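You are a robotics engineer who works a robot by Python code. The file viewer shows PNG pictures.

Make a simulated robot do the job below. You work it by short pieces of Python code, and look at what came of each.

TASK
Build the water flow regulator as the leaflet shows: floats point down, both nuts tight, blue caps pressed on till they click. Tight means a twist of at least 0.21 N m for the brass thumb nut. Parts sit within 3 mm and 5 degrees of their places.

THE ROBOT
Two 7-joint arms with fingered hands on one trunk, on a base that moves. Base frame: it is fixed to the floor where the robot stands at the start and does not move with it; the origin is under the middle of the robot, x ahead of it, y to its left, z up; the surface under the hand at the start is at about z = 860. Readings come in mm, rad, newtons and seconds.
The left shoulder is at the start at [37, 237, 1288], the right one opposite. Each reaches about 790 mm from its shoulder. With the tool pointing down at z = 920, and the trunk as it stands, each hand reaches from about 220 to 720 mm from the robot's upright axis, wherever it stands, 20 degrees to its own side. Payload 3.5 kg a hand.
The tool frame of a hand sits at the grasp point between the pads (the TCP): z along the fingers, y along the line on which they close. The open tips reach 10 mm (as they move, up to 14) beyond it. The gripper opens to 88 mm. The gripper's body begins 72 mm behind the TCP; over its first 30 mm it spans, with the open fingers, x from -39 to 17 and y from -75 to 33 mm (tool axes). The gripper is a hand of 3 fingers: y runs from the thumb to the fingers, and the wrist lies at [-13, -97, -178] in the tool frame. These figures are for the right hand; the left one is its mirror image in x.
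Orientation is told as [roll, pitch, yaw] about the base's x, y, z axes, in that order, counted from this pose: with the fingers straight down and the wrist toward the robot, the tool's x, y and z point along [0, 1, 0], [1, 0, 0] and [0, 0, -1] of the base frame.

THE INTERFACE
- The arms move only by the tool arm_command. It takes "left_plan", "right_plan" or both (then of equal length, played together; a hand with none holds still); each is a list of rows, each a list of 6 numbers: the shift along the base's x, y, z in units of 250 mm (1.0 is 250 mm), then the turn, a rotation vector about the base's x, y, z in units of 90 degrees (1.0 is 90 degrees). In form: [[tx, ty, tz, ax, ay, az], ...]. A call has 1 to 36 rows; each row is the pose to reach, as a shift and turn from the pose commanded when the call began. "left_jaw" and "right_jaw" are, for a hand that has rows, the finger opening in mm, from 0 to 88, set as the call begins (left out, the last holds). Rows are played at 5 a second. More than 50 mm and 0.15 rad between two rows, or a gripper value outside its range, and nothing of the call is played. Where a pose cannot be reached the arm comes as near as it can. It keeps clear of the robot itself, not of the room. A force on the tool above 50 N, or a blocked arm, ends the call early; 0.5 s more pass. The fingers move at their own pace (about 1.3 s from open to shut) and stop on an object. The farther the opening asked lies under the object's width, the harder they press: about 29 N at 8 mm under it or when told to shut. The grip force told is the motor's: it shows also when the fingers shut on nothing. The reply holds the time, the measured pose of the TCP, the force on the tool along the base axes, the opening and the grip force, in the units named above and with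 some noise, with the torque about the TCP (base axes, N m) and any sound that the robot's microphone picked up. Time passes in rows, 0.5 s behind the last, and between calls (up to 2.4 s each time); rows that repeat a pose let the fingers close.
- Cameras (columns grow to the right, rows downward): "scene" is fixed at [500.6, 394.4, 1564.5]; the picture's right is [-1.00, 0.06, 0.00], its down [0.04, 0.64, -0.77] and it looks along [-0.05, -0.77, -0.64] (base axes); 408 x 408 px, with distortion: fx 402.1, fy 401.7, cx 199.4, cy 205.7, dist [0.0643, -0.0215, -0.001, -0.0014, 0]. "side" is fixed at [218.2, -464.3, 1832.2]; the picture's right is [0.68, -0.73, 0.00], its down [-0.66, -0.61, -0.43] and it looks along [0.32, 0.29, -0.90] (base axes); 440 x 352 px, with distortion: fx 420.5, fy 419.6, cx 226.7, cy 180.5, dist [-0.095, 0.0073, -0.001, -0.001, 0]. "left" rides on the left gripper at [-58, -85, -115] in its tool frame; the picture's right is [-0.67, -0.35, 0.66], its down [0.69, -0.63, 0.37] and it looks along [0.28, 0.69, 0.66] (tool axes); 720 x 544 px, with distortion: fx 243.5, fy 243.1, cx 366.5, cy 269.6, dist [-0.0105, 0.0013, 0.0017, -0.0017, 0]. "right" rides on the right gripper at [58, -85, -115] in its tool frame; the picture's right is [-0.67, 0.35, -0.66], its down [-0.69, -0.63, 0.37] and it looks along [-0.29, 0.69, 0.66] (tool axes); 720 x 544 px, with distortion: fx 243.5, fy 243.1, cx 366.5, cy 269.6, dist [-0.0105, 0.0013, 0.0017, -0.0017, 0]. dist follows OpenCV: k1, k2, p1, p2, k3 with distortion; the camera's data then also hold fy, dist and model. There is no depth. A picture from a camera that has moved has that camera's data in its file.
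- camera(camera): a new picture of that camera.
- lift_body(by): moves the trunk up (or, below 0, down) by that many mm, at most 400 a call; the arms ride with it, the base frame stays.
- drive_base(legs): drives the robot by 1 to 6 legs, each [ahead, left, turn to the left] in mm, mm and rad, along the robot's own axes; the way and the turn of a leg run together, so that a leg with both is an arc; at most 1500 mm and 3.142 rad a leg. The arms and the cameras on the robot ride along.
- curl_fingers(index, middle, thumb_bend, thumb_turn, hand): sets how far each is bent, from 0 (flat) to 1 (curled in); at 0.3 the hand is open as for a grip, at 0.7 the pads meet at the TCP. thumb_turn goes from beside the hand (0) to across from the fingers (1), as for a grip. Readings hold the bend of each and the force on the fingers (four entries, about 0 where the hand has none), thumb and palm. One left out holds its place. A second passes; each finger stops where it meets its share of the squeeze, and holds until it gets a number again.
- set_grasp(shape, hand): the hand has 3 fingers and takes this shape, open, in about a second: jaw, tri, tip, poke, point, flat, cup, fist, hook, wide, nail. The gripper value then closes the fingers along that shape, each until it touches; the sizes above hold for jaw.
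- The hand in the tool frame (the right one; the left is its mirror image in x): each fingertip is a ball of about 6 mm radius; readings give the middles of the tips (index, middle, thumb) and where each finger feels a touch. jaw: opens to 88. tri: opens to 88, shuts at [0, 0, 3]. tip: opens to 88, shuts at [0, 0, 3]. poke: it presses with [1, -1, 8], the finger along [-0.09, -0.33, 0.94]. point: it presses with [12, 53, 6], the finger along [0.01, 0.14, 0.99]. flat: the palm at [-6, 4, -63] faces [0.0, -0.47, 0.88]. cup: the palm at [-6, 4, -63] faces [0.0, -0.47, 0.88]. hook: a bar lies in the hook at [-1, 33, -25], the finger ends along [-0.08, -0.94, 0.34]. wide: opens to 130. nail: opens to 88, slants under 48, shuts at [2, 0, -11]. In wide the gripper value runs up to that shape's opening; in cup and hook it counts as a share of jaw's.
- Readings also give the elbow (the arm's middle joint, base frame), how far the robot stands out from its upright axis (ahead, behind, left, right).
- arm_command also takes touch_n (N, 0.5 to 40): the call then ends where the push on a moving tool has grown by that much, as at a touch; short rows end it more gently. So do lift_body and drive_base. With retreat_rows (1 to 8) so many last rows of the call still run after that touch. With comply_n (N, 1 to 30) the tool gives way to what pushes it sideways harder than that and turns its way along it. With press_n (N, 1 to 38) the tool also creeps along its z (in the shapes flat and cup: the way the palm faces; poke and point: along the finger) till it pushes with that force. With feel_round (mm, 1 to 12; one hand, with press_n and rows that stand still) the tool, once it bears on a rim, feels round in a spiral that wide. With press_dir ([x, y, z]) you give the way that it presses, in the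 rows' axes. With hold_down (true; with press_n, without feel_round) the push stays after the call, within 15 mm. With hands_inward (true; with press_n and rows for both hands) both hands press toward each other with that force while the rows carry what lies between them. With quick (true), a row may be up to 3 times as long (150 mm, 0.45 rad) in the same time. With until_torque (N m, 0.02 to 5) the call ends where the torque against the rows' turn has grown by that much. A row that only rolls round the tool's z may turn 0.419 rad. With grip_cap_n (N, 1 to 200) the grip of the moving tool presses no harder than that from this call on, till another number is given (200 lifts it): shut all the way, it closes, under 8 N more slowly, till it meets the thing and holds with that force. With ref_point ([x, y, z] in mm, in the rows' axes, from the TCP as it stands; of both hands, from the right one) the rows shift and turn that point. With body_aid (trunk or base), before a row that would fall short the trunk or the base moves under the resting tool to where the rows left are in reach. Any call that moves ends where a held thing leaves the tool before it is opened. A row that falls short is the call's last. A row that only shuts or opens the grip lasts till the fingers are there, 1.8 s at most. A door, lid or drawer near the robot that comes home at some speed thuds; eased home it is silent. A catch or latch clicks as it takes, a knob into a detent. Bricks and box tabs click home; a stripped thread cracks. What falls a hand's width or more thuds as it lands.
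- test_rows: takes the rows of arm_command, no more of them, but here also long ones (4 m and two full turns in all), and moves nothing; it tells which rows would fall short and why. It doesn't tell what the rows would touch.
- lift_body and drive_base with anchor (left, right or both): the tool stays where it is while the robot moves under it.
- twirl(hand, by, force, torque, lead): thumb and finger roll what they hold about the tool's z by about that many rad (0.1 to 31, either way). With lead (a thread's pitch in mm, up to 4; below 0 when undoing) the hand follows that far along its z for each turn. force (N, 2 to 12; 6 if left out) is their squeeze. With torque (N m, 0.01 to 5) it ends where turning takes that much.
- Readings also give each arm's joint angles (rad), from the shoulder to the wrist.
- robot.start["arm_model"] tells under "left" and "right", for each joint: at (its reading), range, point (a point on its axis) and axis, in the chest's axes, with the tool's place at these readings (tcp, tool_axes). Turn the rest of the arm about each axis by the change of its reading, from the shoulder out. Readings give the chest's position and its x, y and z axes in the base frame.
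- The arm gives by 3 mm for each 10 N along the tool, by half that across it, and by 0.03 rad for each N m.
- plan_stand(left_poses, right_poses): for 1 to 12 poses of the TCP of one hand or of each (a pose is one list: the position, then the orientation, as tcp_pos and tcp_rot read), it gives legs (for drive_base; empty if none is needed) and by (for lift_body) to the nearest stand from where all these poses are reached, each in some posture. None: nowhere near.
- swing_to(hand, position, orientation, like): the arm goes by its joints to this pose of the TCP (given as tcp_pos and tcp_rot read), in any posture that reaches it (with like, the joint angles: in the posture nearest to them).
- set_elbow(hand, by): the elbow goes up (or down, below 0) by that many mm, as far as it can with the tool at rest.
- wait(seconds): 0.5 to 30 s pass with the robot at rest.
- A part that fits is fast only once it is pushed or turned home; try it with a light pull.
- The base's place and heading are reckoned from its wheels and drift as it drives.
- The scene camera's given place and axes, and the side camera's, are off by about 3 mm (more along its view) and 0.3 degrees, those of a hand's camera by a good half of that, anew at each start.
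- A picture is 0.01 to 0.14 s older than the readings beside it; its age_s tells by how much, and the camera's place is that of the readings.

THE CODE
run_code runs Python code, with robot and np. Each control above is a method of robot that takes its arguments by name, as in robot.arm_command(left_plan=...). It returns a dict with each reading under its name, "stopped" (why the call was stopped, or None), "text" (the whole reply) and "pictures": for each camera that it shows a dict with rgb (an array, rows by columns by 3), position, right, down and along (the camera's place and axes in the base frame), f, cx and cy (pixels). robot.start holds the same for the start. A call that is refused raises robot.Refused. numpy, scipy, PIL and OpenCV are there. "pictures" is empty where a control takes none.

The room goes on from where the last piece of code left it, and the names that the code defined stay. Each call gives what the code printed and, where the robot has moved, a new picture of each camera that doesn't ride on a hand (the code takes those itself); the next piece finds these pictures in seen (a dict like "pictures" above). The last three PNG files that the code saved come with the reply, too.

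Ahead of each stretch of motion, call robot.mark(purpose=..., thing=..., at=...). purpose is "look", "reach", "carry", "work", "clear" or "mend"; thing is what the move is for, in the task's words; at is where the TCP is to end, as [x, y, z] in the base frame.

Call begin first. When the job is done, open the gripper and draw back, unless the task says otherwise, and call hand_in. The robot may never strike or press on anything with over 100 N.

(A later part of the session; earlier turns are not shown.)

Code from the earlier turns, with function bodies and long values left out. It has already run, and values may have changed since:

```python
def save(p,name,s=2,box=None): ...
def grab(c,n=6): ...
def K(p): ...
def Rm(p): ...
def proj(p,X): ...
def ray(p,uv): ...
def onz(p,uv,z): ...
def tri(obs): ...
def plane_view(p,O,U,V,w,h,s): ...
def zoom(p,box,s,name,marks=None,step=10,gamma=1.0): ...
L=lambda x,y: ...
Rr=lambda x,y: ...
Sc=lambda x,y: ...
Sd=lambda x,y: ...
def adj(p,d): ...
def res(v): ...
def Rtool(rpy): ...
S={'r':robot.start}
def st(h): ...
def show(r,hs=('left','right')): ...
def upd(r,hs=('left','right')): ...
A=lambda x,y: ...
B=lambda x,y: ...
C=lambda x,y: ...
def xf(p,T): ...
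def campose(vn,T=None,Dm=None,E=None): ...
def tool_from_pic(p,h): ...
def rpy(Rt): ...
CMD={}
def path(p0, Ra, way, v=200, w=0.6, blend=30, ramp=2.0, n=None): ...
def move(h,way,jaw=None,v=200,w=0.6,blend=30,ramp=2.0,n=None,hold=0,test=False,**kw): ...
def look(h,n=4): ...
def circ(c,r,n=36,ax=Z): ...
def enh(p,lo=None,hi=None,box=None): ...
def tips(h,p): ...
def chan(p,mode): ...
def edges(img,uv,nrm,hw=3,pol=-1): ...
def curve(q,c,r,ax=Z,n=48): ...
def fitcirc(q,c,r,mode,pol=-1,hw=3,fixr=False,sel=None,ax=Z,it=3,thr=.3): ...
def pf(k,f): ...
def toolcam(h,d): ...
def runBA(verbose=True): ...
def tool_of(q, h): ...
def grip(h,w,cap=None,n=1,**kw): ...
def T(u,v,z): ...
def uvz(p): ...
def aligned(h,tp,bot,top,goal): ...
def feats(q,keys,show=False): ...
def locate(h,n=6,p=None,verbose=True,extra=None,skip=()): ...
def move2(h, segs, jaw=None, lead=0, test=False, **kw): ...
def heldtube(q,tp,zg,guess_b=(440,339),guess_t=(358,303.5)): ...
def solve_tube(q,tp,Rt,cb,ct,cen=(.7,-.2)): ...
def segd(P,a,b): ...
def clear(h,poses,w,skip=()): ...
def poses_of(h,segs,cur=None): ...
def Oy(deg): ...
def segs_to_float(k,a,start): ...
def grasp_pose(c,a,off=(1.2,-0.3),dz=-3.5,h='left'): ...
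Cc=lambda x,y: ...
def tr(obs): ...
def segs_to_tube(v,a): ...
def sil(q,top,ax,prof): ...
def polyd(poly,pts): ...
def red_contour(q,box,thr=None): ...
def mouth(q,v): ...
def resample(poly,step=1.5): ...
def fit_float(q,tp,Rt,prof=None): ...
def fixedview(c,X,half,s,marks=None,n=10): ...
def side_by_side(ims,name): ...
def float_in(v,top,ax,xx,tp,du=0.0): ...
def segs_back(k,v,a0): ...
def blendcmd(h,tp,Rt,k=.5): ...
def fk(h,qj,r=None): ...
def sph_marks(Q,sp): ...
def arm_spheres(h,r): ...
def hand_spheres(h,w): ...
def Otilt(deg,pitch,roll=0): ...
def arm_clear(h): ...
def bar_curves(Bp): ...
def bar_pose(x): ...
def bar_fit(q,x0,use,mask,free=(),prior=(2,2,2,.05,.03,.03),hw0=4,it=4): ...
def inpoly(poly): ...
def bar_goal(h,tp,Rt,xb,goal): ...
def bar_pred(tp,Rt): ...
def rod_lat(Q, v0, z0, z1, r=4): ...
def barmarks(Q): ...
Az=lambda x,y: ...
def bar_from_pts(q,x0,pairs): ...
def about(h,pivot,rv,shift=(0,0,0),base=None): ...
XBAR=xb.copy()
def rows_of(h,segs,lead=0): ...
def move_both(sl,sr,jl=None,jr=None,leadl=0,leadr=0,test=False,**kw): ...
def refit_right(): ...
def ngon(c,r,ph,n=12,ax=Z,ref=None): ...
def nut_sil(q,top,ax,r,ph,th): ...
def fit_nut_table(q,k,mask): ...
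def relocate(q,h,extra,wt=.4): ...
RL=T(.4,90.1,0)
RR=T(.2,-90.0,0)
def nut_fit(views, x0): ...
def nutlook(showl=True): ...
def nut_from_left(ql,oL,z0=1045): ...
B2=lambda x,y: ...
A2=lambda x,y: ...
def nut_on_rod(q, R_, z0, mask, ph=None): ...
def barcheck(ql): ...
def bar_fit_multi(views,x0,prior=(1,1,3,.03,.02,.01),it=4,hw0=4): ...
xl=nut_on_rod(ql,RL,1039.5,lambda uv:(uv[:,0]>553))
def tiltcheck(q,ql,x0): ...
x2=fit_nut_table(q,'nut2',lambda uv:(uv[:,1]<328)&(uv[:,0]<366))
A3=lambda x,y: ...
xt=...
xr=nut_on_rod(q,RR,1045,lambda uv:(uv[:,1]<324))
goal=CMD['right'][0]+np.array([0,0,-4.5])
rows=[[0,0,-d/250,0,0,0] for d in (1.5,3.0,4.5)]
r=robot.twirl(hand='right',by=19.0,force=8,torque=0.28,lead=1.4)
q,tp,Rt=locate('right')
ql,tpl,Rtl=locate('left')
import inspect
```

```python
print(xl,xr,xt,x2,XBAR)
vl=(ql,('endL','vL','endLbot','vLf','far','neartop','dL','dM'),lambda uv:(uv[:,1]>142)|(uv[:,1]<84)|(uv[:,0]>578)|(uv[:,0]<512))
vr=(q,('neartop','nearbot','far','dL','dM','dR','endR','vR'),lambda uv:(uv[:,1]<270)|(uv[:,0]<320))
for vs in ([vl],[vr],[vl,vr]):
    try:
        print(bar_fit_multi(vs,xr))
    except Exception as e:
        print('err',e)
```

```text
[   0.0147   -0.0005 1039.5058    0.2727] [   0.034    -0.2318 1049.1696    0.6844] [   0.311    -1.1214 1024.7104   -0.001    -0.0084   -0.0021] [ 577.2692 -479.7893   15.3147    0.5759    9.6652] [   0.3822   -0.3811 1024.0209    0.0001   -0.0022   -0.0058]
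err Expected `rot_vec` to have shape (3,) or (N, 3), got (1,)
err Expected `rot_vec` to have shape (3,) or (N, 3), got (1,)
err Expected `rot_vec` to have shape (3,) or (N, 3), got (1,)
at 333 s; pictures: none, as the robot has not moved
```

```python
for vs in ([vl],[vr],[vl,vr]):
    try:
        print(bar_fit_multi(vs,XBAR))
    except Exception as e:
        print('err',e)
```

```text
84.3228, 120.1381],
       [586.2649, 124.9563],
       [531.477 ,  81.7843],
       [534.4469,  79.9297],
       [537.2388,  77.824 ],
       [539.7324,  75.5525],
       [541.8179,  73.2102],
       [543.403 ,  70.8972],
       [544.4186,  68.713 ],
       [544.8222,  66.751 ],
       [544.6011,  65.0934],
       [543.7713,  63.8068],
       [542.3763,  62.9394],
       [540.4832,  62.5192],
       [538.178 ,  62.5542],
       [535.5601,  63.0332],
       [532.7369,  63.9279],
       [521.5626,  70.6503],
       [519.2956,  72.7898],
       [517.4058,  74.9668],
       [515.9556,  77.1063],
       [514.9935,  79.1354],
       [514.5538,  80.9843],
       [514.6549,  82.588 ],
       [515.299 ,  83.888 ],
       [528.4541,  83.3165],
       [521.8774,  50.2688],
       [524.5273,  48.4068],
       [527.0217,  46.3483],
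       [529.2541,  44.1769],
       [531.1275,  41.9831],
       [532.56  ,  39.8601],
       [533.4896,  37.8986],
       [533.878 ,  36.1815],
       [533.7121,  34.7799],
       [533.0044,  33.7495],
       [531.7915,  33.1277],
       [530.1307,  32.9335],
       [528.0969,  33.1667],
       [525.7769,  33.8098],
       [523.2658,  34.8297],
       [513.2503,  41.6203],
       [511.2029,  43.6693],
       [509.4901,  45.7171],
       [508.1691,  47.6926],
       [507.2849,  49.5279],
       [506.869 ,  51.1591],
       [506.9386,  52.5282],
       [507.496 ,  53.5846],
       [508.5275,  54.2866],
       [510.0032,  54.6033],
       [511.8768,  54.5161],
       [514.0854,  54.0202],
       [516.5512,  53.1264],
       [519.1825,  51.8616]]), array([[313.0953, 334.0781],
       [313.0473, 327.0904],
       [313.0006, 320.2632],
       [312.9552, 313.5912],
       [312.911 , 307.0696],
       [312.868 , 300.6935],
       [312.826 , 294.4585],
       [312.7852, 288.3601],
       [312.7455, 282.3941],
       [312.7067, 276.5565],
       [312.669 , 270.8434],
       [312.6321, 265.2509],
       [312.5963, 259.7756],
       [312.5612, 254.414 ],
       [312.5271, 249.1626],
       [312.4937, 244.0183],
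       [312.4612, 238.978 ],
       [312.4294, 234.0387],
       [312.3984, 229.1974],
       [312.3681, 224.4515],
       [312.3384, 219.7983],
       [312.3095, 215.2351],
       [312.2811, 210.7594],
       [312.2534, 206.3689],
       [312.2263, 202.0612],
       [312.1998, 197.8341],
       [312.1738, 193.6854],
       [312.1483, 189.6131],
       [312.1234, 185.615 ],
       [312.099 , 181.6893],
       [312.0751, 177.834 ],
       [312.0516, 174.0473],
       [312.0286, 170.3275],
       [312.006 , 166.6728],
       [311.9838, 163.0816],
       [311.9621, 159.5523],
       [311.9407, 156.0833],
       [311.9198, 152.6732],
       [311.8992, 149.3204],
       [311.8789, 146.0236],
       [311.859 , 142.7815],
       [311.8395, 139.5926],
       [311.8203, 136.4557],
       [311.8014, 133.3696],
       [311.7828, 130.3331],
       [311.7645, 127.345 ],
       [311.7464, 124.4041],
       [311.7287, 121.5095],
       [311.7113, 118.6599],
       [311.6941, 115.8544],
       [295.06  , 341.0418],
       [295.2059, 334.6475],
       [295.3492, 328.3859],
       [295.4898, 322.2532],
       [295.628 , 316.2456],
       [295.7637, 310.3595],
       [295.897 , 304.5915],
       [296.028 , 298.9382],
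       [296.1567, 293.3965],
       [296.2832, 287.9632],
       [296.4076, 282.6354],
       [296.5299, 277.4101],
       [296.6501, 272.2846],
       [296.8845, 262.3223],
       [296.9988, 257.4803],
       [297.1113, 252.7278],
       [297.2219, 248.0626],
       [297.3307, 243.4822],
       [297.4378, 238.9845],
       [297.5432, 234.5674],
       [297.6469, 230.2289],
       [297.7489, 225.9668],
       [297.8494, 221.7794],
       [297.9483, 217.6646],
       [298.0456, 213.6208],
       [298.1414, 209.6462],
       [298.2358, 205.739 ],
       [298.3287, 201.8977],
       [298.4202, 198.1205],
       [298.5103, 194.4061],
       [298.599 , 190.7528],
       [298.6864, 187.1593],
       [298.7725, 183.624 ],
       [298.8574, 180.1458],
       [298.9409, 176.7231],
       [299.0233, 173.3548],
       [299.1044, 170.0395],
       [299.1844, 166.7762],
       [299.2631, 163.5635],
       [299.3408, 160.4004],
       [299.4173, 157.2857],
       [299.4928, 154.2183],
       [299.5671, 151.1973],
       [299.6404, 148.2216],
       [299.7127, 145.2901],
       [299.7839, 142.402 ],
       [299.8542, 139.5563],
       [299.9235, 136.7521],
       [299.9918, 133.9885],
       [353.1927, 265.4997],
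       [352.7954, 260.7581],
       [352.405 , 256.1017],
       [352.0214, 251.5284],
       [351.6444, 247.0361],
       [351.2737, 242.6228],
       [350.9094, 238.2864],
       [350.5511, 234.0251],
       [350.1988, 229.837 ],
       [349.8523, 225.7203],
       [349.5115, 221.6732],
       [349.1763, 217.6942],
       [348.8465, 213.7815],
       [348.522 , 209.9335],
       [348.2026, 206.1488],
       [347.8883, 202.4258],
       [347.5789, 198.7632],
       [347.2744, 195.1593],
       [346.9746, 191.6131],
       [346.6794, 188.123 ],
       [346.3887, 184.6878],
       [346.1024, 181.3062],
       [345.8205, 177.9772],
       [345.5427, 174.6994],
       [345.2691, 171.4717],
       [344.9995, 168.293 ],
       [344.7339, 165.1623],
       [343.4621, 150.192 ],
       [343.2185, 147.3279],
       [342.9783, 144.5049],
       [342.7414, 141.7222],
       [333.0452, 160.6374],
       [331.3699, 159.8092],
       [329.7555, 159.2874],
       [328.2641, 159.097 ],
       [326.9552, 159.2515],
       [325.8834, 159.7514],
       [325.0958, 160.5831],
       [324.6291, 161.7184],
       [324.5073, 163.1154],
       [324.7397, 164.7191],
       [325.3198, 166.4644],
       [326.2251, 168.2786],
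       [327.4182, 170.0851],
       [328.8481, 171.808 ],
       [330.4537, 173.3755],
       [332.1666, 174.7237],
       [333.9151, 175.8   ],
       [335.6279, 176.5645],
       [337.2374, 176.9921],
       [338.6822, 177.0718],
       [339.91  , 176.8071],
       [340.8784, 176.2143],
       [341.556 , 175.3211],
       [341.9229, 174.1649],
       [341.9704, 172.7911],
       [341.7004, 171.2509],
       [341.1251, 169.5999],
       [340.2664, 167.8965],
       [334.7194, 161.7368],
       [335.0559, 195.7226],
       [333.2493, 195.0315],
       [331.5082, 194.6936],
       [329.8994, 194.7285],
       [328.4874, 195.1424],
       [327.3316, 195.9269],
       [326.4832, 197.0579],
       [325.9826, 198.4958],
       [325.856 , 200.1862],
       [326.1137, 202.0617],
       [326.7486, 204.0451],
       [327.7362, 206.0528],
       [329.0352, 207.9994],
       [330.5897, 209.8024],
       [332.3325, 211.3864],
       [334.1889, 212.6873],
       [336.0807, 213.6551],
       [337.9304, 214.2557],
       [339.6647, 214.4717],
       [341.218 , 214.302 ],
       [342.5341, 213.7609],
       [343.5683, 212.8762],
       [344.2876, 211.6872],
       [344.6717, 210.2423],
       [344.7118, 208.5971],
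       [344.4108, 206.812 ],
       [343.7825, 204.9506],
       [336.8613, 196.7358],
       [337.4335, 237.3742],
       [335.4745, 236.8898],
       [333.5862, 236.8186],
       [331.841 , 237.1721],
       [330.3093, 237.9461],
       [329.0561, 239.1196],
       [328.1376, 240.6542],
       [327.5983, 242.4944],
       [327.4672, 244.5692],
       [327.756 , 246.7942],
       [328.4569, 249.0765],
       [329.5424, 251.3185],
       [330.967 , 253.4238],
       [332.6687, 255.3025],
       [334.5731, 256.8761],
       [336.5979, 258.0815],
       [338.657 , 258.874 ],
       [340.6658, 259.2283],
       [342.5446, 259.1389],
       [344.2224, 258.6187],
       [345.6393, 257.6972],
       [346.7476, 256.4179],
       [347.513 , 254.8351],
       [347.9145, 253.0118],
       [347.9438, 251.0166],
       [347.6051, 248.9216],
       [341.2781, 239.469 ],
       [339.3911, 238.2463],
       [310.5792, 340.1501],
       [307.7133, 341.1776],
       [304.935 , 342.1736],
       [302.2405, 343.1395],
       [299.6259, 344.0767],
       [297.0879, 344.9864]])])
at 333 s; pictures: none, as the robot has not moved
```

```python
for vs in ([vl],[vr],[vl,vr]):
    o=bar_fit_multi(vs,XBAR)
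    print(o[0][:3], np.degrees(o[0][3:]), [x for x in o[1:] if np.isscalar(x)])
```

```text
bar [   0.94    0.55 1024.01] [ 0.22 -0.12 -0.24] left hole [   1.3   90.6 1024.4] right hole [   0.6  -89.4 1023.7]
[   0.9359    0.5533 1024.0108] [ 0.219  -0.1189 -0.2398] []
bar [   0.4    -1.32 1024.75] [-0.02 -0.5  -0.21] left hole [   0.7   88.7 1024.7] right hole [   0.1  -91.3 1024.8]
[   0.3999   -1.3239 1024.7519] [-0.0178 -0.5037 -0.2138] []
bar [   0.96   -0.24 1023.75] [ 0.04 -0.46 -0.18] left hole [   1.2   89.8 1023.8] right hole [   0.7  -90.2 1023.7]
[   0.9579   -0.2407 1023.7469] [ 0.0369 -0.4595 -0.1807] []
at 333 s; pictures: none, as the robot has not moved
```

```python
robot.mark(purpose='work',thing='second brass thumb nut',at=(CMD['right'][0]+np.array([0,0,-0.5])).tolist())
r=robot.twirl(hand='right',by=4.0,force=12,torque=0.28,lead=1.2)
S['r']=r
print('\n'.join(l for l in r['text'].split('\n') if not l.startswith('left') and 'chest' not in l))
q,tp,Rt=locate('right')
CMD['right']=(tp,Rt)
print(nut_on_rod(q,RR,1039,lambda uv: uv[:,1]<324))
ql,tpl,Rtl=locate('left')
print(nut_on_rod(ql,RL,1040,lambda uv: uv[:,0]>553))
vl=(ql,)+vl[1:]; vr=(q,)+vr[1:]
o=bar_fit_multi([vl],XBAR)
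zoom(q,(290,240,410,370),7,'z.png')
```

```text
time: 365.4
right_tcp_pos: [425.2, -334.2, 1038.9]
right_tcp_rot: [0.006, -0.007, 0.727]
right_ft_force: [1.0, 0.5, 0.0]
right_mean force: [0.35, 0.45, -0.07]
right_ft_torque: [-0.03, -0.01, 0.01]
right_gripper_width: 35.8
right_gripper_force: 0.1
right_shape: tip
right_bend: [0.53, 0.94, 0.54, 1.0]
right_finger forces: [1.8, 0.0, 0.0, 0.1, 0.0, 0.2]
right_fingertips: [[0.6, 24.4, 2.9], [-7.6, -3.0, -40.9], [0.3, -24.2, 3.6]]
right_touch: [[-1.1, 20.0, 3.3], -, -]
right_joint angles: [1.042, 1.056, -1.101, 2.147, 1.421, -1.089, 0.681]
right_elbow: [189.3, -639.5, 1229.7]
trunk travel left (down, up): [-350.0, 104.0]
robot x, y, heading: [50.5, -144.6, -0.241]
stands out: [555.0, 256.0, 505.0, 511.0]
fingers rolled: 3.997
strokes: 7
 loc ['scr_nl', 'scr_nr', 'scr_fr', 'cap2'] d [ 1.411  -0.7425  1.4172 -0.0019 -0.0009  0.0015] maxres 0.22
 tool uvz [  -3.14  -93.27 1038.09] [ 0.006  -0.0067  0.7272] | cmd [   1.61  -91.37 1038.89] [ 0.0025 -0.0073  0.7231] | read [  -3.18  -94.27 1038.9 ] elbow [-160. -447. 1230.]
nut z 1039.78 off [ 0.03 -0.32] phase 14.4 cost 0.28
[   0.0281   -0.3158 1039.7752    0.2515]
 loc ['scr_nl', 'scr_fl', 'scr_fr', 'cap1'] d [-0.2396  0.2146 -0.4998 -0.0013 -0.0005 -0.0018] maxres 0.29
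 tool uvz [ 100.92  207.57 1052.78] [-0.0012  0.0066 -1.1946] | cmd [  99.  205. 1055.] [ 0.      0.     -1.1988] | read [ 101.62  204.82 1051.1 ] elbow [-183.  429. 1142.]
nut z 1039.96 off [-0.19  0.08] phase 11.4 cost 0.18
[  -0.1943    0.08   1039.9567    0.1992]
bar [   0.81    0.84 1024.75] [ 0.28 -0.61  0.23] left hole [   0.4   90.8 1025.2] right hole [   1.2  -89.2 1024.3]
at 365 s; pictures: scene, side, z.png
```

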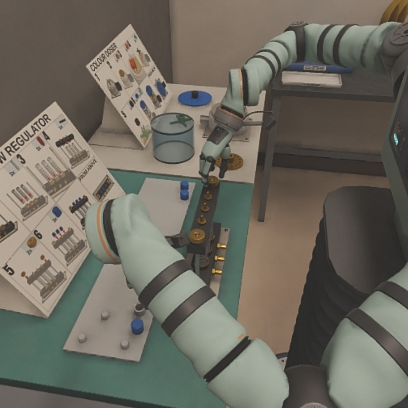

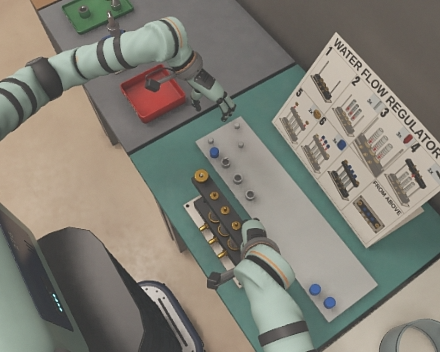

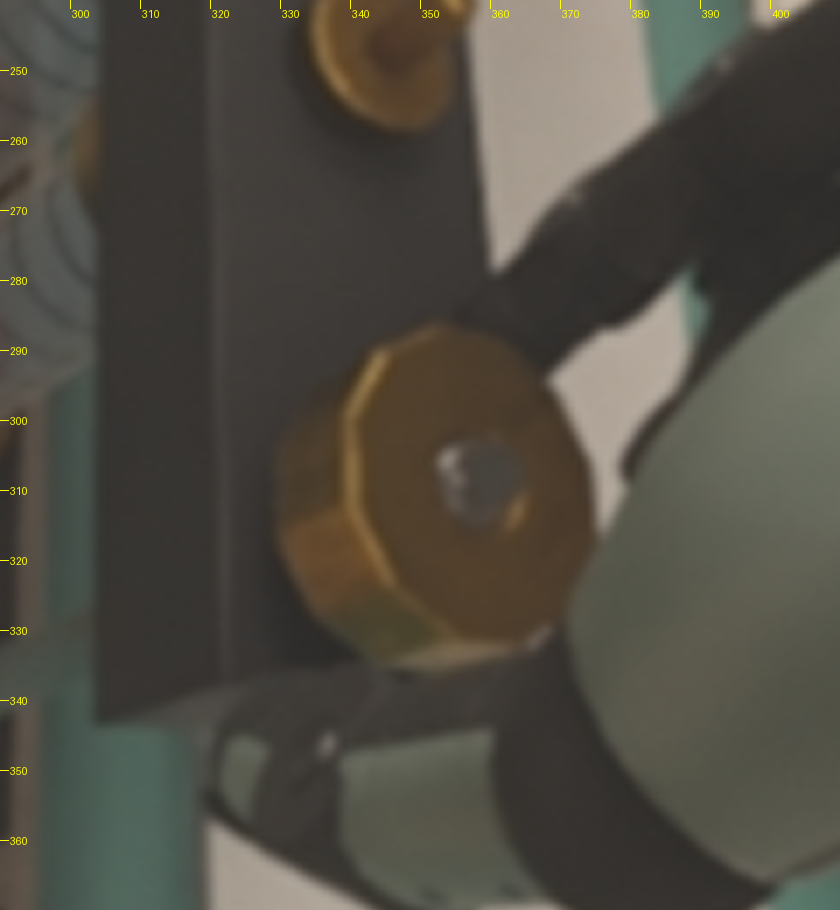

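```python
print(r['stopped'])
print(r['text'][-300:])
qs=[locate('right',n=10)[0] for _ in range(2)]
for qq in qs:
    print(nut_on_rod(qq,RR,1039,lambda uv: uv[:,1]<324))
    o=bar_fit_multi([(qq,)+vr[1:]],XBAR)
q=qs[-1]
marks=[proj(q,np.array([RR[0],RR[1],z])) for z in (1038,1040,1042,1044)]
print(marks)
zoom(enh(q,20,150),(320,275,390,345),13,'z.png',marks)
zoom(enh(q,10,170),(230,90,420,380),4,'z2.png')
```

```text
None
.7]
trunk travel left (down, up): [-350.0, 104.0]
robot x, y, heading: [50.5, -144.6, -0.241]
stands out: [555.0, 256.0, 505.0, 511.0]
chest position: [38.0, -140.2, 1275.3]
chest axes: [[0.9702, -0.2401, -0.033], [0.2402, 0.9707, -0.0005], [0.0322, -0.0075, 0.9995]]
fingers rolled: 3.997
strokes: 7
 loc ['scr_nl', 'scr_nr', 'scr_fr', 'cap2'] d [ 1.395  -0.727   1.4439 -0.0019 -0.0009  0.0014] maxres 0.22
 tool uvz [  -3.14  -93.27 1038.05] [ 0.0061 -0.0067  0.7272] | cmd [  -3.14  -93.27 1038.09] [ 0.006  -0.0067  0.7272] | read [  -3.18  -94.27 1038.9 ] elbow [-160. -447. 1230.]
 loc ['scr_nl', 'scr_nr', 'scr_fr', 'cap2'] d [ 1.4057 -0.7426  1.4246 -0.0019 -0.0009  0.0015] maxres 0.23
 tool uvz [  -3.14  -93.26 1038.08] [ 0.006  -0.0067  0.7273] | cmd [  -3.14  -93.27 1038.09] [ 0.006  -0.0067  0.7272] | read [  -3.18  -94.27 1038.9 ] elbow [-160. -447. 1230.]
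nut z 1039.60 off [ 0.06 -0.27] phase 16.0 cost 0.27
[   0.0618   -0.2651 1039.6042   -0.245 ]
bar [   0.33   -1.34 1024.86] [ 0.   -0.67  0.13] left hole [   0.1   88.7 1024.9] right hole [   0.5  -91.3 1024.9]
nut z 1039.72 off [ 0.03 -0.27] phase 16.4 cost 0.22
[   0.0264   -0.2742 1039.7215    0.2854]
bar [   0.36   -1.26 1024.79] [ 0.07 -0.66  0.17] left hole [   0.1   88.7 1024.9] right hole [   0.6  -91.3 1024.7]
[array([[356.0972, 308.744 ]]), array([[358.0957, 307.8956]]), array([[360.1285, 307.0326]]), array([[362.1966, 306.1546]])]
Traceback (most recent call last):
  File "code94", line 11, in <module>
    zoom(enh(q,20,150),(320,275,390,345),13,'z.png',marks)
    ~~~~^^^^^^^^^^^^^^^^^^^^^^^^^^^^^^^^^^^^^^^^^^^^^^^^^^
  File "code3", line 15, in zoom
    for u,v in marks:
        ^^^
ValueError: not enough values to unpack (expected 2, got 1)
at 365 s; pictures: none, as the robot has not moved
```

```python
marks=[m[0] for m in marks]
zoom(enh(q,20,150),(320,275,390,345),13,'z.png',marks)
zoom(enh(q,10,170),(230,90,420,380),4,'z2.png')
```

```text
at 365 s; pictures: z.png, z2.png
```

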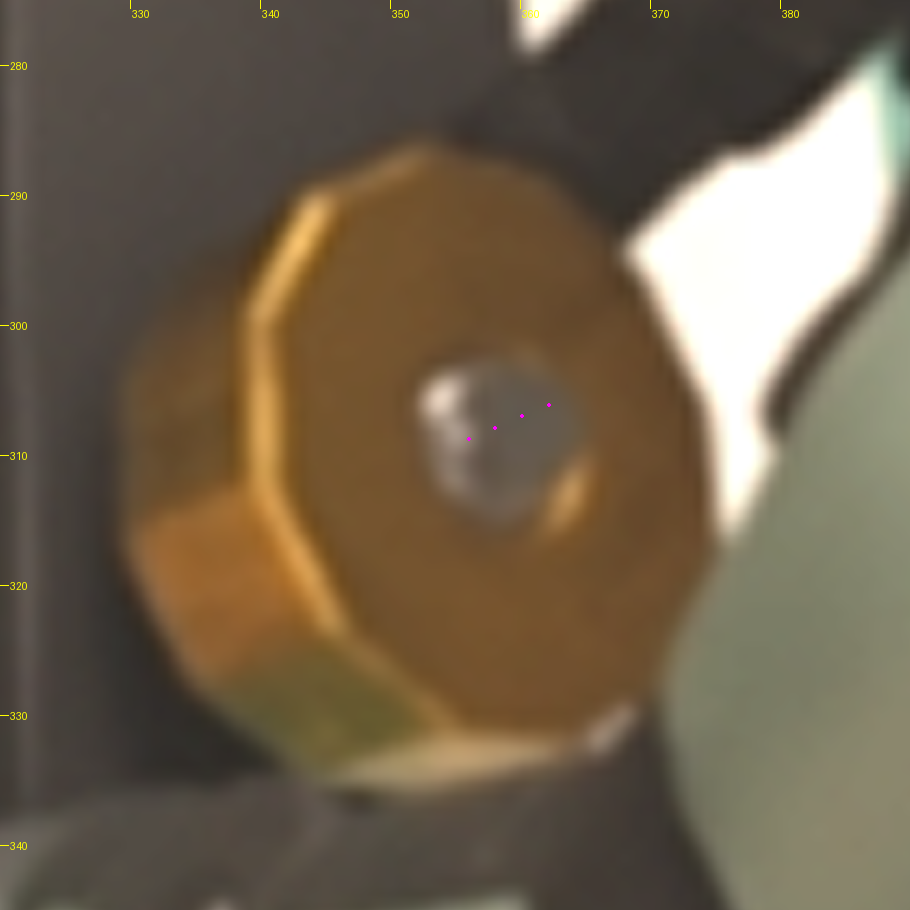

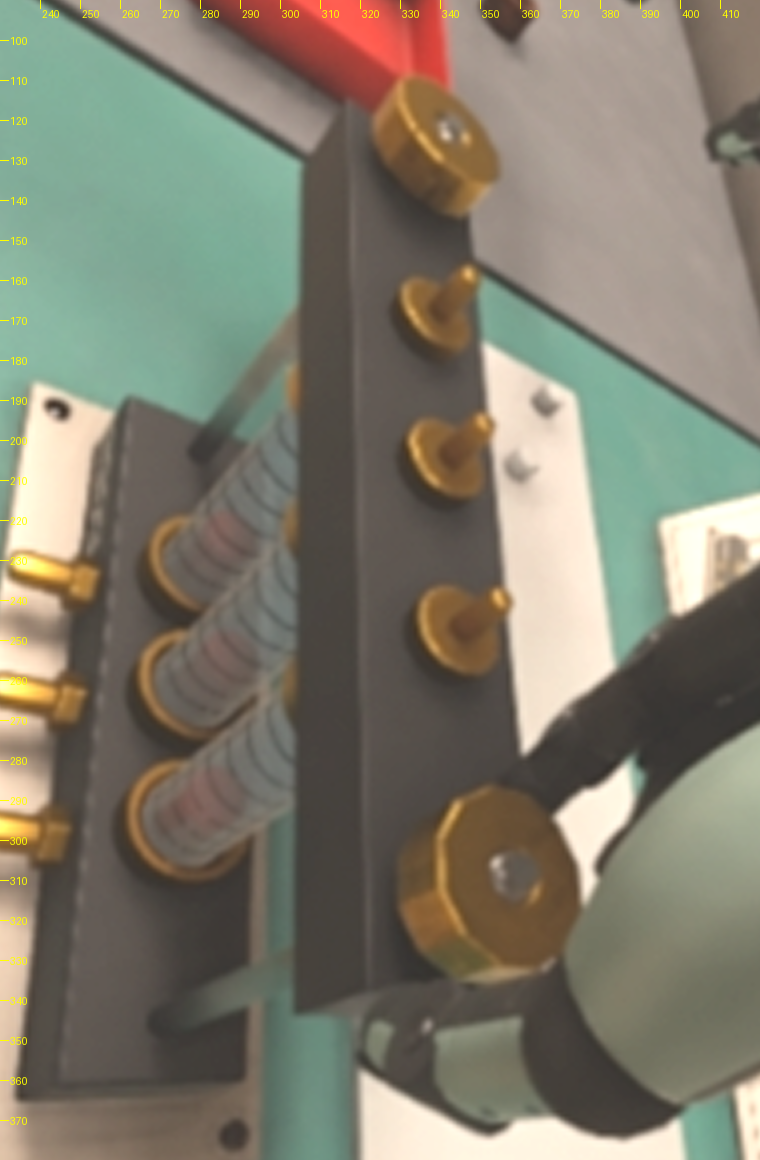

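```python
print(uvz(RR),uvz(RL))
goal=T(0.7,-90.6,1038.4)
robot.mark(purpose='reach',thing='second brass thumb nut',at=goal.tolist())
d=(goal-CMD['right'][0])/250
r=robot.arm_command(right_plan=[[*(d*0.6),0,0,0],[*d,0,0,0]])
S['r']=r
q,tp,Rt=locate('right'); CMD['right']=(tp,Rt)
print(nut_on_rod(q,RR,1039,lambda uv: uv[:,1]<324))
print(r['right_fingertips'], r['right_finger forces'], r['right_ft_force'], r['right_ft_torque'])
print('nut centre in tool', Rt.T@(np.array([RR[0],RR[1],1035.5])-tp))
```

```text
[  0.2 -90.    0. ] [ 0.4 90.1  0. ]
 loc ['scr_nl', 'scr_nr', 'scr_fr', 'cap2'] d [ 0.785  -0.3117  1.0536 -0.0012 -0.0005  0.0015] maxres 0.22
 tool uvz [   0.75  -91.95 1038.85] [ 0.0062 -0.0056  0.7267] | cmd [  -3.14  -93.27 1038.09] [ 0.006  -0.0067  0.7272] | read [  -0.99  -93.54 1040.1 ] elbow [-160. -447. 1230.]
nut z 1039.75 off [-0.01 -0.03] phase 16.2 cost 0.19
[  -0.0079   -0.0342 1039.7482    0.2829]
[[-0.2, 22.0, 3.3], [-7.6, -3.0, -40.9], [0.3, -24.2, 3.6]] [0.3, 0.1, 0.0, 0.1, 0.0, 0.1] [0.0, 0.9, 0.4] [0.0, 0.02, -0.01]
nut centre in tool [1.5426 1.2753 3.3661]
at 366 s; pictures: scene, side
```

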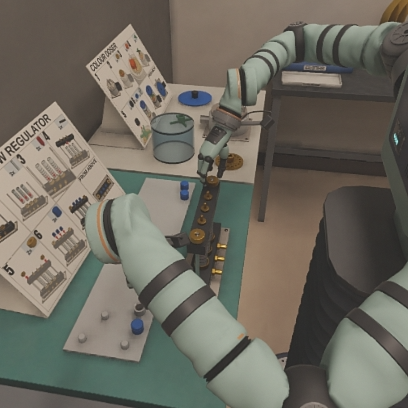

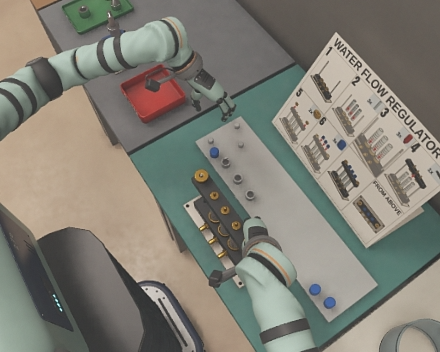

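```python
d=Rt@np.array([1.3,1.5,0]); d[2]=0
r=robot.arm_command(right_plan=[[*(d/250),0,0,0]]*4,right_jaw=10,grip_cap_n=200)
S['r']=r
def show(r,h):
    print('\n'.join(l for l in r['text'].split('\n') if (l.startswith(h) and 'joint angles' not in l and 'elbow' not in l) or not any(l.startswith(k) for k in ('left','right','chest','trunk','robot x','stands out'))))
show(r,'right')
q,tp,Rt=locate('right'); CMD['right']=(tp,Rt)
print(nut_on_rod(q,RR,1039,lambda uv: uv[:,1]<324))
print('nut centre in tool', Rt.T@(np.array([RR[0],RR[1],1035.5])-tp))
qa=q
zoom(enh(q,20,150),(310,265,400,355),10,'z.png')
```

```text
time: 367.3
right_tcp_pos: [428.9, -331.4, 1039.6]
right_tcp_rot: [0.004, -0.006, 0.722]
right_ft_force: [1.9, -2.2, 0.2]
right_mean force: [1.16, -0.88, 0.02]
right_ft_torque: [-0.06, 0.01, -0.11]
right_gripper_width: 23.4
right_gripper_force: 29.0
right_shape: tip
right_bend: [0.6, 0.97, 0.59, 1.0]
right_finger forces: [25.5, 0.0, 0.0, 0.1, 24.3, 0.1]
right_fingertips: [[0.2, 16.8, 2.8], [-7.3, -2.7, -44.4], [1.8, -16.5, 2.1]]
right_touch: [[-0.8, 14.9, 3.5], -, [1.3, -14.2, 2.8]]
right joints allow a turn about the tool's z of: [1.396, -2.269]
 loc ['scr_nl', 'scr_nr', 'scr_fr', 'cap2'] d [ 0.3246 -0.7442  1.5529 -0.0019 -0.0002  0.001 ] maxres 0.23
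 tool uvz [   1.21  -90.29 1038.51] [ 0.0042 -0.0057  0.724 ] | cmd [   0.75  -91.95 1038.85] [ 0.0062 -0.0056  0.7267] | read [  -0.25  -90.68 1039.6 ] elbow [-160. -446. 1231.]
nut z 1039.18 off [ 0.07 -0.02] phase 16.4 cost 0.27
[   0.0662   -0.0213 1039.1832    0.2859]
nut centre in tool [ 0.9831 -0.3611  3.0139]
at 367 s; pictures: scene, side, z.png
```

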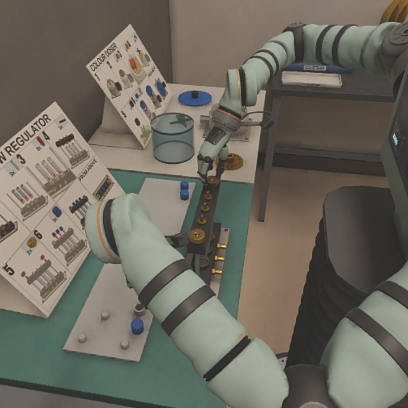

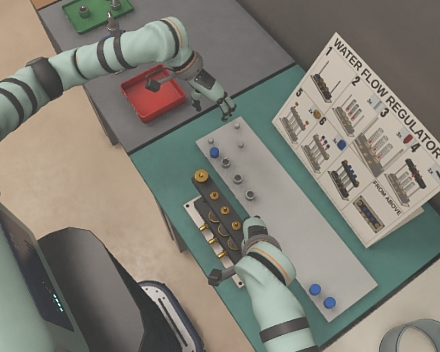

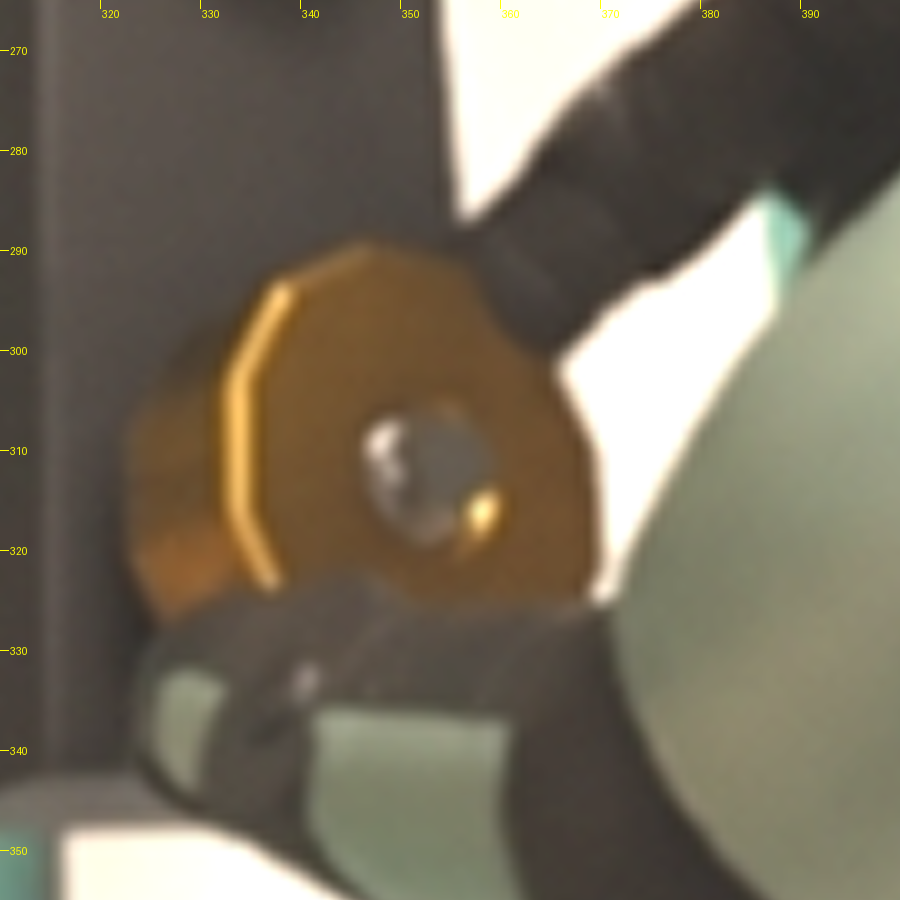

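```python
def wrist_tighten(h,R_,ang,ut,step=0.04):
    tp=CMD[h][0]
    ref=np.array([R_[0]-tp[0],R_[1]-tp[1],0.0])
    n=int(np.ceil(ang/step))
    rows=[[0,0,0,0,0,-(ang*(i+1)/n)/(np.pi/2)] for i in range(n)]
    r=robot.arm_command(**{h+'_plan':rows},until_torque=ut,ref_point=ref.tolist())
    S['r']=r
    show(r,h)
    return r
robot.mark(purpose='work',thing='second brass thumb nut',at=CMD['right'][0].tolist())
r=wrist_tighten('right',RR,1.2,0.34)
q,tp,Rt=locate('right'); CMD['right']=(tp,Rt)
print(nut_on_rod(q,RR,1039,lambda uv: uv[:,1]<324))
zoom(enh(q,20,150),(310,265,400,355),10,'z.png')
```

```text
time: 372.5
right_tcp_pos: [428.8, -331.1, 1039.7]
right_tcp_rot: [-0.001, -0.003, 0.097]
right_ft_force: [-0.7, -1.0, 0.2]
right_ft_torque: [0.01, 0.02, 0.37]
right_gripper_width: 21.0
right_gripper_force: 28.8
right_shape: tip
right_bend: [0.61, 1.0, 0.6, 1.0]
right_finger forces: [27.0, 0.1, 0.1, 0.0, 26.7, 0.1]
right_fingertips: [[0.2, 16.8, 2.8], [-6.8, -2.0, -48.4], [0.5, -17.2, 1.7]]
right_touch: [[0.8, 14.2, 3.7], -, [1.4, -14.0, 2.3]]
right joints allow a turn about the tool's z of: [0.873, -2.967]
stopped in row 17 (right hand): the torque grew by the amount asked; the commanded pose is now the measured one
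 loc ['scr_nl', 'scr_nr', 'scr_fr', 'cap2', 'cap3'] d [ 0.3097 -0.8117  0.3458 -0.0015 -0.0004  0.0006] maxres 0.15
 tool uvz [   0.9   -90.81 1038.57] [ 0.0009 -0.0052  0.0981] | cmd [   1.21  -90.29 1038.51] [ 0.0042 -0.0057  0.724 ] | read [  -0.42  -90.41 1039.7 ] elbow [-142. -418. 1218.]
nut z 1038.86 off [-0.01 -0.72] phase 2.8 cost 0.40
[  -0.0092   -0.7187 1038.8565    0.0492]
at 372 s; pictures: scene, side, z.png
```

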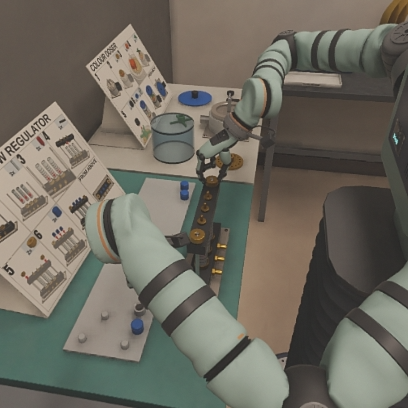

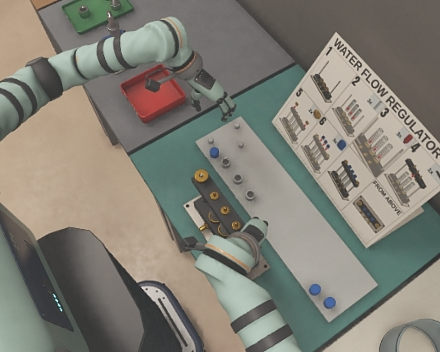

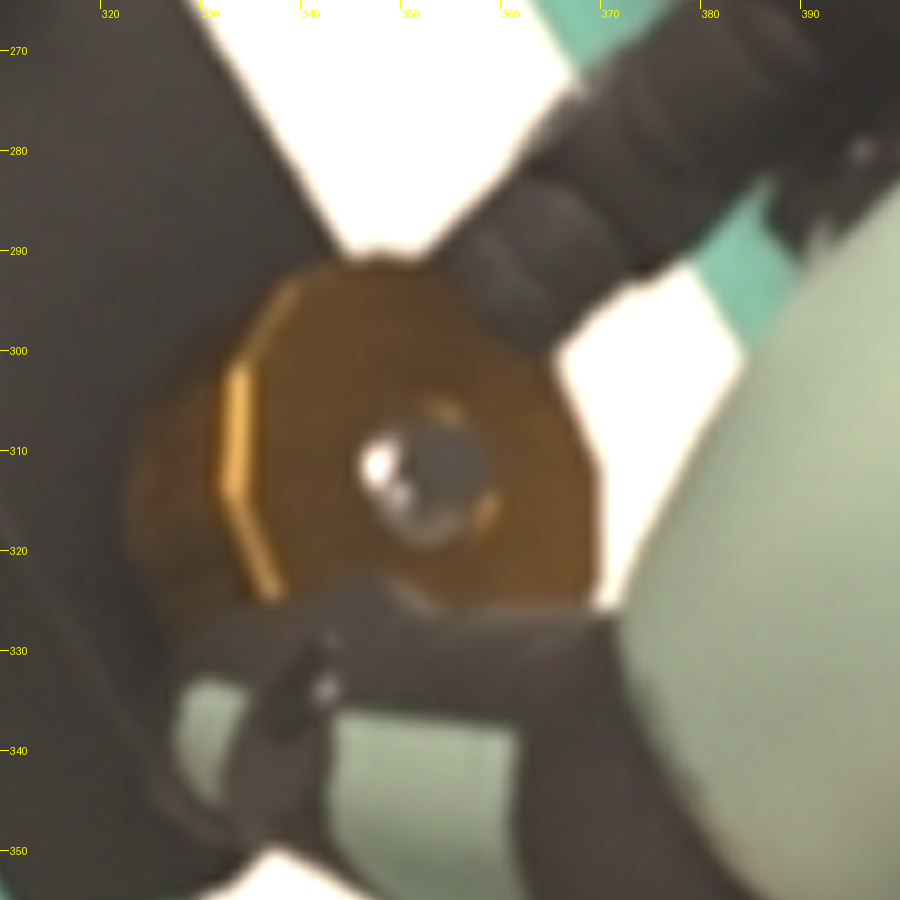

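```python
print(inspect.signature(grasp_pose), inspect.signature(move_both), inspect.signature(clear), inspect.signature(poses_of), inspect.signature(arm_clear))
ql,tpl,Rtl=locate('left'); blendcmd('left',tpl,Rtl,0.5)
print(nut_on_rod(ql,RL,1040,lambda uv: uv[:,0]>553))
o=bar_fit_multi([(ql,)+vl[1:]],XBAR)
cN=np.array([RL[0],RL[1],1038.5])
def rows_to(h,poses):
    from scipy.spatial.transform import Rotation as Ro
    p0,R0=CMD[h]
    return [[*((p-p0)/250),*(Ro.from_matrix(Rtool(o)@R0.T).as_rotvec()/(np.pi/2))] for p,o in poses]
for y0 in (0,-15,-30):
    poses=[(cN+np.array([0,0,25]),Oy(y0)),(cN,Oy(y0))]+[(cN,Oy(y)) for y in range(y0-15,-136,-15)]
    t=robot.test_rows(left_plan=rows_to('left',poses))
    print(y0,t['text'][:600])
print(grasp_pose(cN,-15,h='left'))
print(cN)
```

```text
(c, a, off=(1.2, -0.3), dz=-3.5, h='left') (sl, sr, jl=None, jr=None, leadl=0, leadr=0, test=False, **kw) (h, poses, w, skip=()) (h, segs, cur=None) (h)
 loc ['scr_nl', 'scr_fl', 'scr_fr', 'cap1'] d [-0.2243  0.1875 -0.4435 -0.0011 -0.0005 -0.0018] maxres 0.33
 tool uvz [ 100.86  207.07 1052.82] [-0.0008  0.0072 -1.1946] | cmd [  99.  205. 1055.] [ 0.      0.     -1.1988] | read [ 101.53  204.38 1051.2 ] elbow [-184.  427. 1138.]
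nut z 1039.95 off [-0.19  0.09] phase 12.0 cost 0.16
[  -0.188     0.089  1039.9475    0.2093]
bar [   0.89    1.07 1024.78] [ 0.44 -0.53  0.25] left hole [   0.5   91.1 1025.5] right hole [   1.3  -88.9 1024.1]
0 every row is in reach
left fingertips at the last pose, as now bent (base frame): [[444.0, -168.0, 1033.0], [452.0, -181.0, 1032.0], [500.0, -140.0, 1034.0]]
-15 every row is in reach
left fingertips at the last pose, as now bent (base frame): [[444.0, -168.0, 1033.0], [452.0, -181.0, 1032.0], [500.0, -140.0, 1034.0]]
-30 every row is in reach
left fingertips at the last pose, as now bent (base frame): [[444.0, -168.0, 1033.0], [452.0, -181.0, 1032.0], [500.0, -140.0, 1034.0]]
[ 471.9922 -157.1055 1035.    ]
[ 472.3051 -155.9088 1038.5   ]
at 372 s; pictures: scene, side
```

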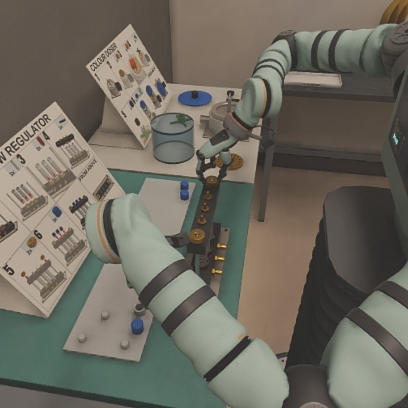

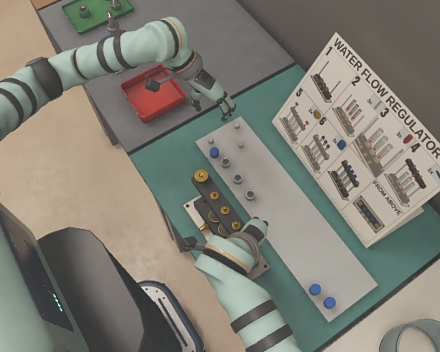

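```python
yL=-10
gp=grasp_pose(cN,yL,off=(1.2,-0.3),dz=0,h='left')
print(uvz(gp))
sl=[([(gp+np.array([0,0,30]),Oy(yL)),(gp,Oy(yL))],dict(v=130,w=0.6,blend=20))]
print(clear('left',poses_of('left',sl),50))
print(len(poses_of('left',sl)))
for p,R_ in poses_of('left',sl): print(uvz(p).round(0), end=' ')
```

```text
[   0.4871   88.8661 1038.5   ]
{'rodL': (18.3, 38, 8), 'rodR': (159.6, 39, 17), 'tube-40': (109.2, 39, 13), 'tube0': (73.8, 39, 13), 'tube40': (44.2, 39, 13), 'bar': (10.1, 39, 8), 'stem-40': (111.3, 38, 13), 'stem0': (73.1, 38, 13), 'stem40': (37.9, 38, 13), 'nutL': (7.4, 39, 8)}
40
[  99.  205. 1054.] [  97.  203. 1054.] [  94.  199. 1055.] [  91.  196. 1055.] [  88.  192. 1056.] [  85.  188. 1056.] [  82.  185. 1057.] [  79.  181. 1057.] [  76.  178. 1057.] [  73.  174. 1058.] [  70.  171. 1058.] [  67.  167. 1059.] [  64.  164. 1059.] [  61.  160. 1060.] [  58.  157. 1060.] [  55.  153. 1060.] [  52.  150. 1061.] [  49.  146. 1061.] [  46.  143. 1062.] [  43.  139. 1062.] [  40.  136. 1063.] [  37.  132. 1063.] [  34.  129. 1064.] [  31.  125. 1064.] [  28.  122. 1064.] [  26.  118. 1065.] [  23.  115. 1065.] [  20.  111. 1066.] [  17.  108. 1066.] [  14.  104. 1067.] [  11.  101. 1067.] [   8.   97. 1067.] [   5.   94. 1066.] [   2.   91. 1063.] [   1.   89. 1059.] [   0.   89. 1054.] [   0.   89. 1049.] [   0.   89. 1044.] [   0.   89. 1040.] [   0.   89. 1038.]
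at 372 s; pictures: none, as the robot has not moved
```

```python
sr=[([(CMD['right'][0],rpy(CMD['right'][1]))],dict(n=1))]
robot.mark(purpose='reach',thing='first brass thumb nut',at=gp.tolist())
r=move_both(sl,sr,48,42)
show(S['r'],'left'); show(S['r'],'right')
ql,tpl,Rtl=locate('left'); CMD['left']=(tpl,Rtl)
print('nut centre in tool', Rtl.T@(np.array([RL[0],RL[1],1036])-tpl))
zoom(enh(ql,10,200),(300,230,460,390),6,'z.png',[proj(ql,np.array([RL[0],RL[1],1042.]))[0]])
q,tp,Rt=locate('right'); CMD['right']=(tp,Rt)
print(nut_on_rod(q,RR,1039,lambda uv: uv[:,1]<330))
zoom(enh(q,10,200),(230,90,420,380),4,'z2.png')
```

```text
time: 374.8
left_tcp_pos: [472.6, -157.9, 1035.4]
left_tcp_rot: [0.001, -0.001, -0.406]
left_ft_force: [0.1, -0.1, -0.2]
left_ft_torque: [-0.01, 0.0, 0.01]
left_gripper_width: 48.3
left_gripper_force: 0.1
left_shape: jaw
left_bend: [0.48, 0.48, 0.48, 1.0]
left_finger forces: [0.2, 0.0, 0.0, 0.0, 0.0, 0.1]
left_fingertips: [[-5.1, 30.7, 3.0], [9.6, 30.1, 3.6], [-0.3, -30.5, 1.5]]
right_tcp_pos: [428.3, -332.4, 1039.5]
right_tcp_rot: [0.0, -0.004, 0.086]
right_ft_force: [-0.2, -0.4, -0.2]
right_ft_torque: [-0.01, 0.03, 0.0]
right_gripper_width: 42.4
right_gripper_force: 0.1
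right_shape: tip
right_bend: [0.51, 0.93, 0.5, 1.0]
right_finger forces: [0.0, 0.1, 0.1, 0.0, 0.1, 0.1]
right_fingertips: [[0.5, 26.7, 2.8], [-8.0, -3.7, -39.3], [-0.6, -28.4, 1.8]]
left joints allow a turn about the tool's z of: [2.967, -0.349]
right joints allow a turn about the tool's z of: [0.873, -2.967]
time: 374.8
left_tcp_pos: [472.6, -157.9, 1035.4]
left_tcp_rot: [0.001, -0.001, -0.406]
left_ft_force: [0.1, -0.1, -0.2]
left_ft_torque: [-0.01, 0.0, 0.01]
left_gripper_width: 48.3
left_gripper_force: 0.1
left_shape: jaw
left_bend: [0.48, 0.48, 0.48, 1.0]
left_finger forces: [0.2, 0.0, 0.0, 0.0, 0.0, 0.1]
left_fingertips: [[-5.1, 30.7, 3.0], [9.6, 30.1, 3.6], [-0.3, -30.5, 1.5]]
left joints allow a turn about the tool's z of: [2.967, -0.349]
time: 374.8
right_tcp_pos: [428.3, -332.4, 1039.5]
right_tcp_rot: [0.0, -0.004, 0.086]
right_ft_force: [-0.2, -0.4, -0.2]
right_ft_torque: [-0.01, 0.03, 0.0]
right_gripper_width: 42.4
right_gripper_force: 0.1
right_shape: tip
right_bend: [0.51, 0.93, 0.5, 1.0]
right_finger forces: [0.0, 0.1, 0.1, 0.0, 0.1, 0.1]
right_fingertips: [[0.5, 26.7, 2.8], [-8.0, -3.7, -39.3], [-0.6, -28.4, 1.8]]
right joints allow a turn about the tool's z of: [0.873, -2.967]
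 loc ['scr_nl', 'scr_fl', 'scr_nr'] d [-0.3871  0.5053 -0.4127  0.0002 -0.0001 -0.0008] maxres 0.09
 tool uvz [   0.39   89.91 1037.59] [ 0.003   0.0016 -0.4073] | cmd [   0.49   88.87 1038.5 ] [ 0.      0.     -0.4134] | read [   1.16   88.24 1035.4 ] elbow [-160.  379. 1119.]
nut centre in tool [ 0.1823 -0.024   1.5871]
 loc ['scr_nl', 'scr_nr', 'scr_fr', 'cap2', 'cap3'] d [ 0.3145 -1.1313  0.8891 -0.002  -0.0004  0.0003] maxres 0.18
 tool uvz [   0.03  -90.65 1038.65] [ 0.0004 -0.0051  0.0884] | cmd [   0.9   -90.81 1038.57] [ 0.0009 -0.0052  0.0981] | read [  -0.59  -91.79 1039.5 ] elbow [-142. -418. 1218.]
nut z 1039.14 off [ 0.  -0.3] phase 8.7 cost 0.38
[   0.0048   -0.3033 1039.1394    0.1522]
at 375 s; pictures: scene, side, z.png, z2.png
```

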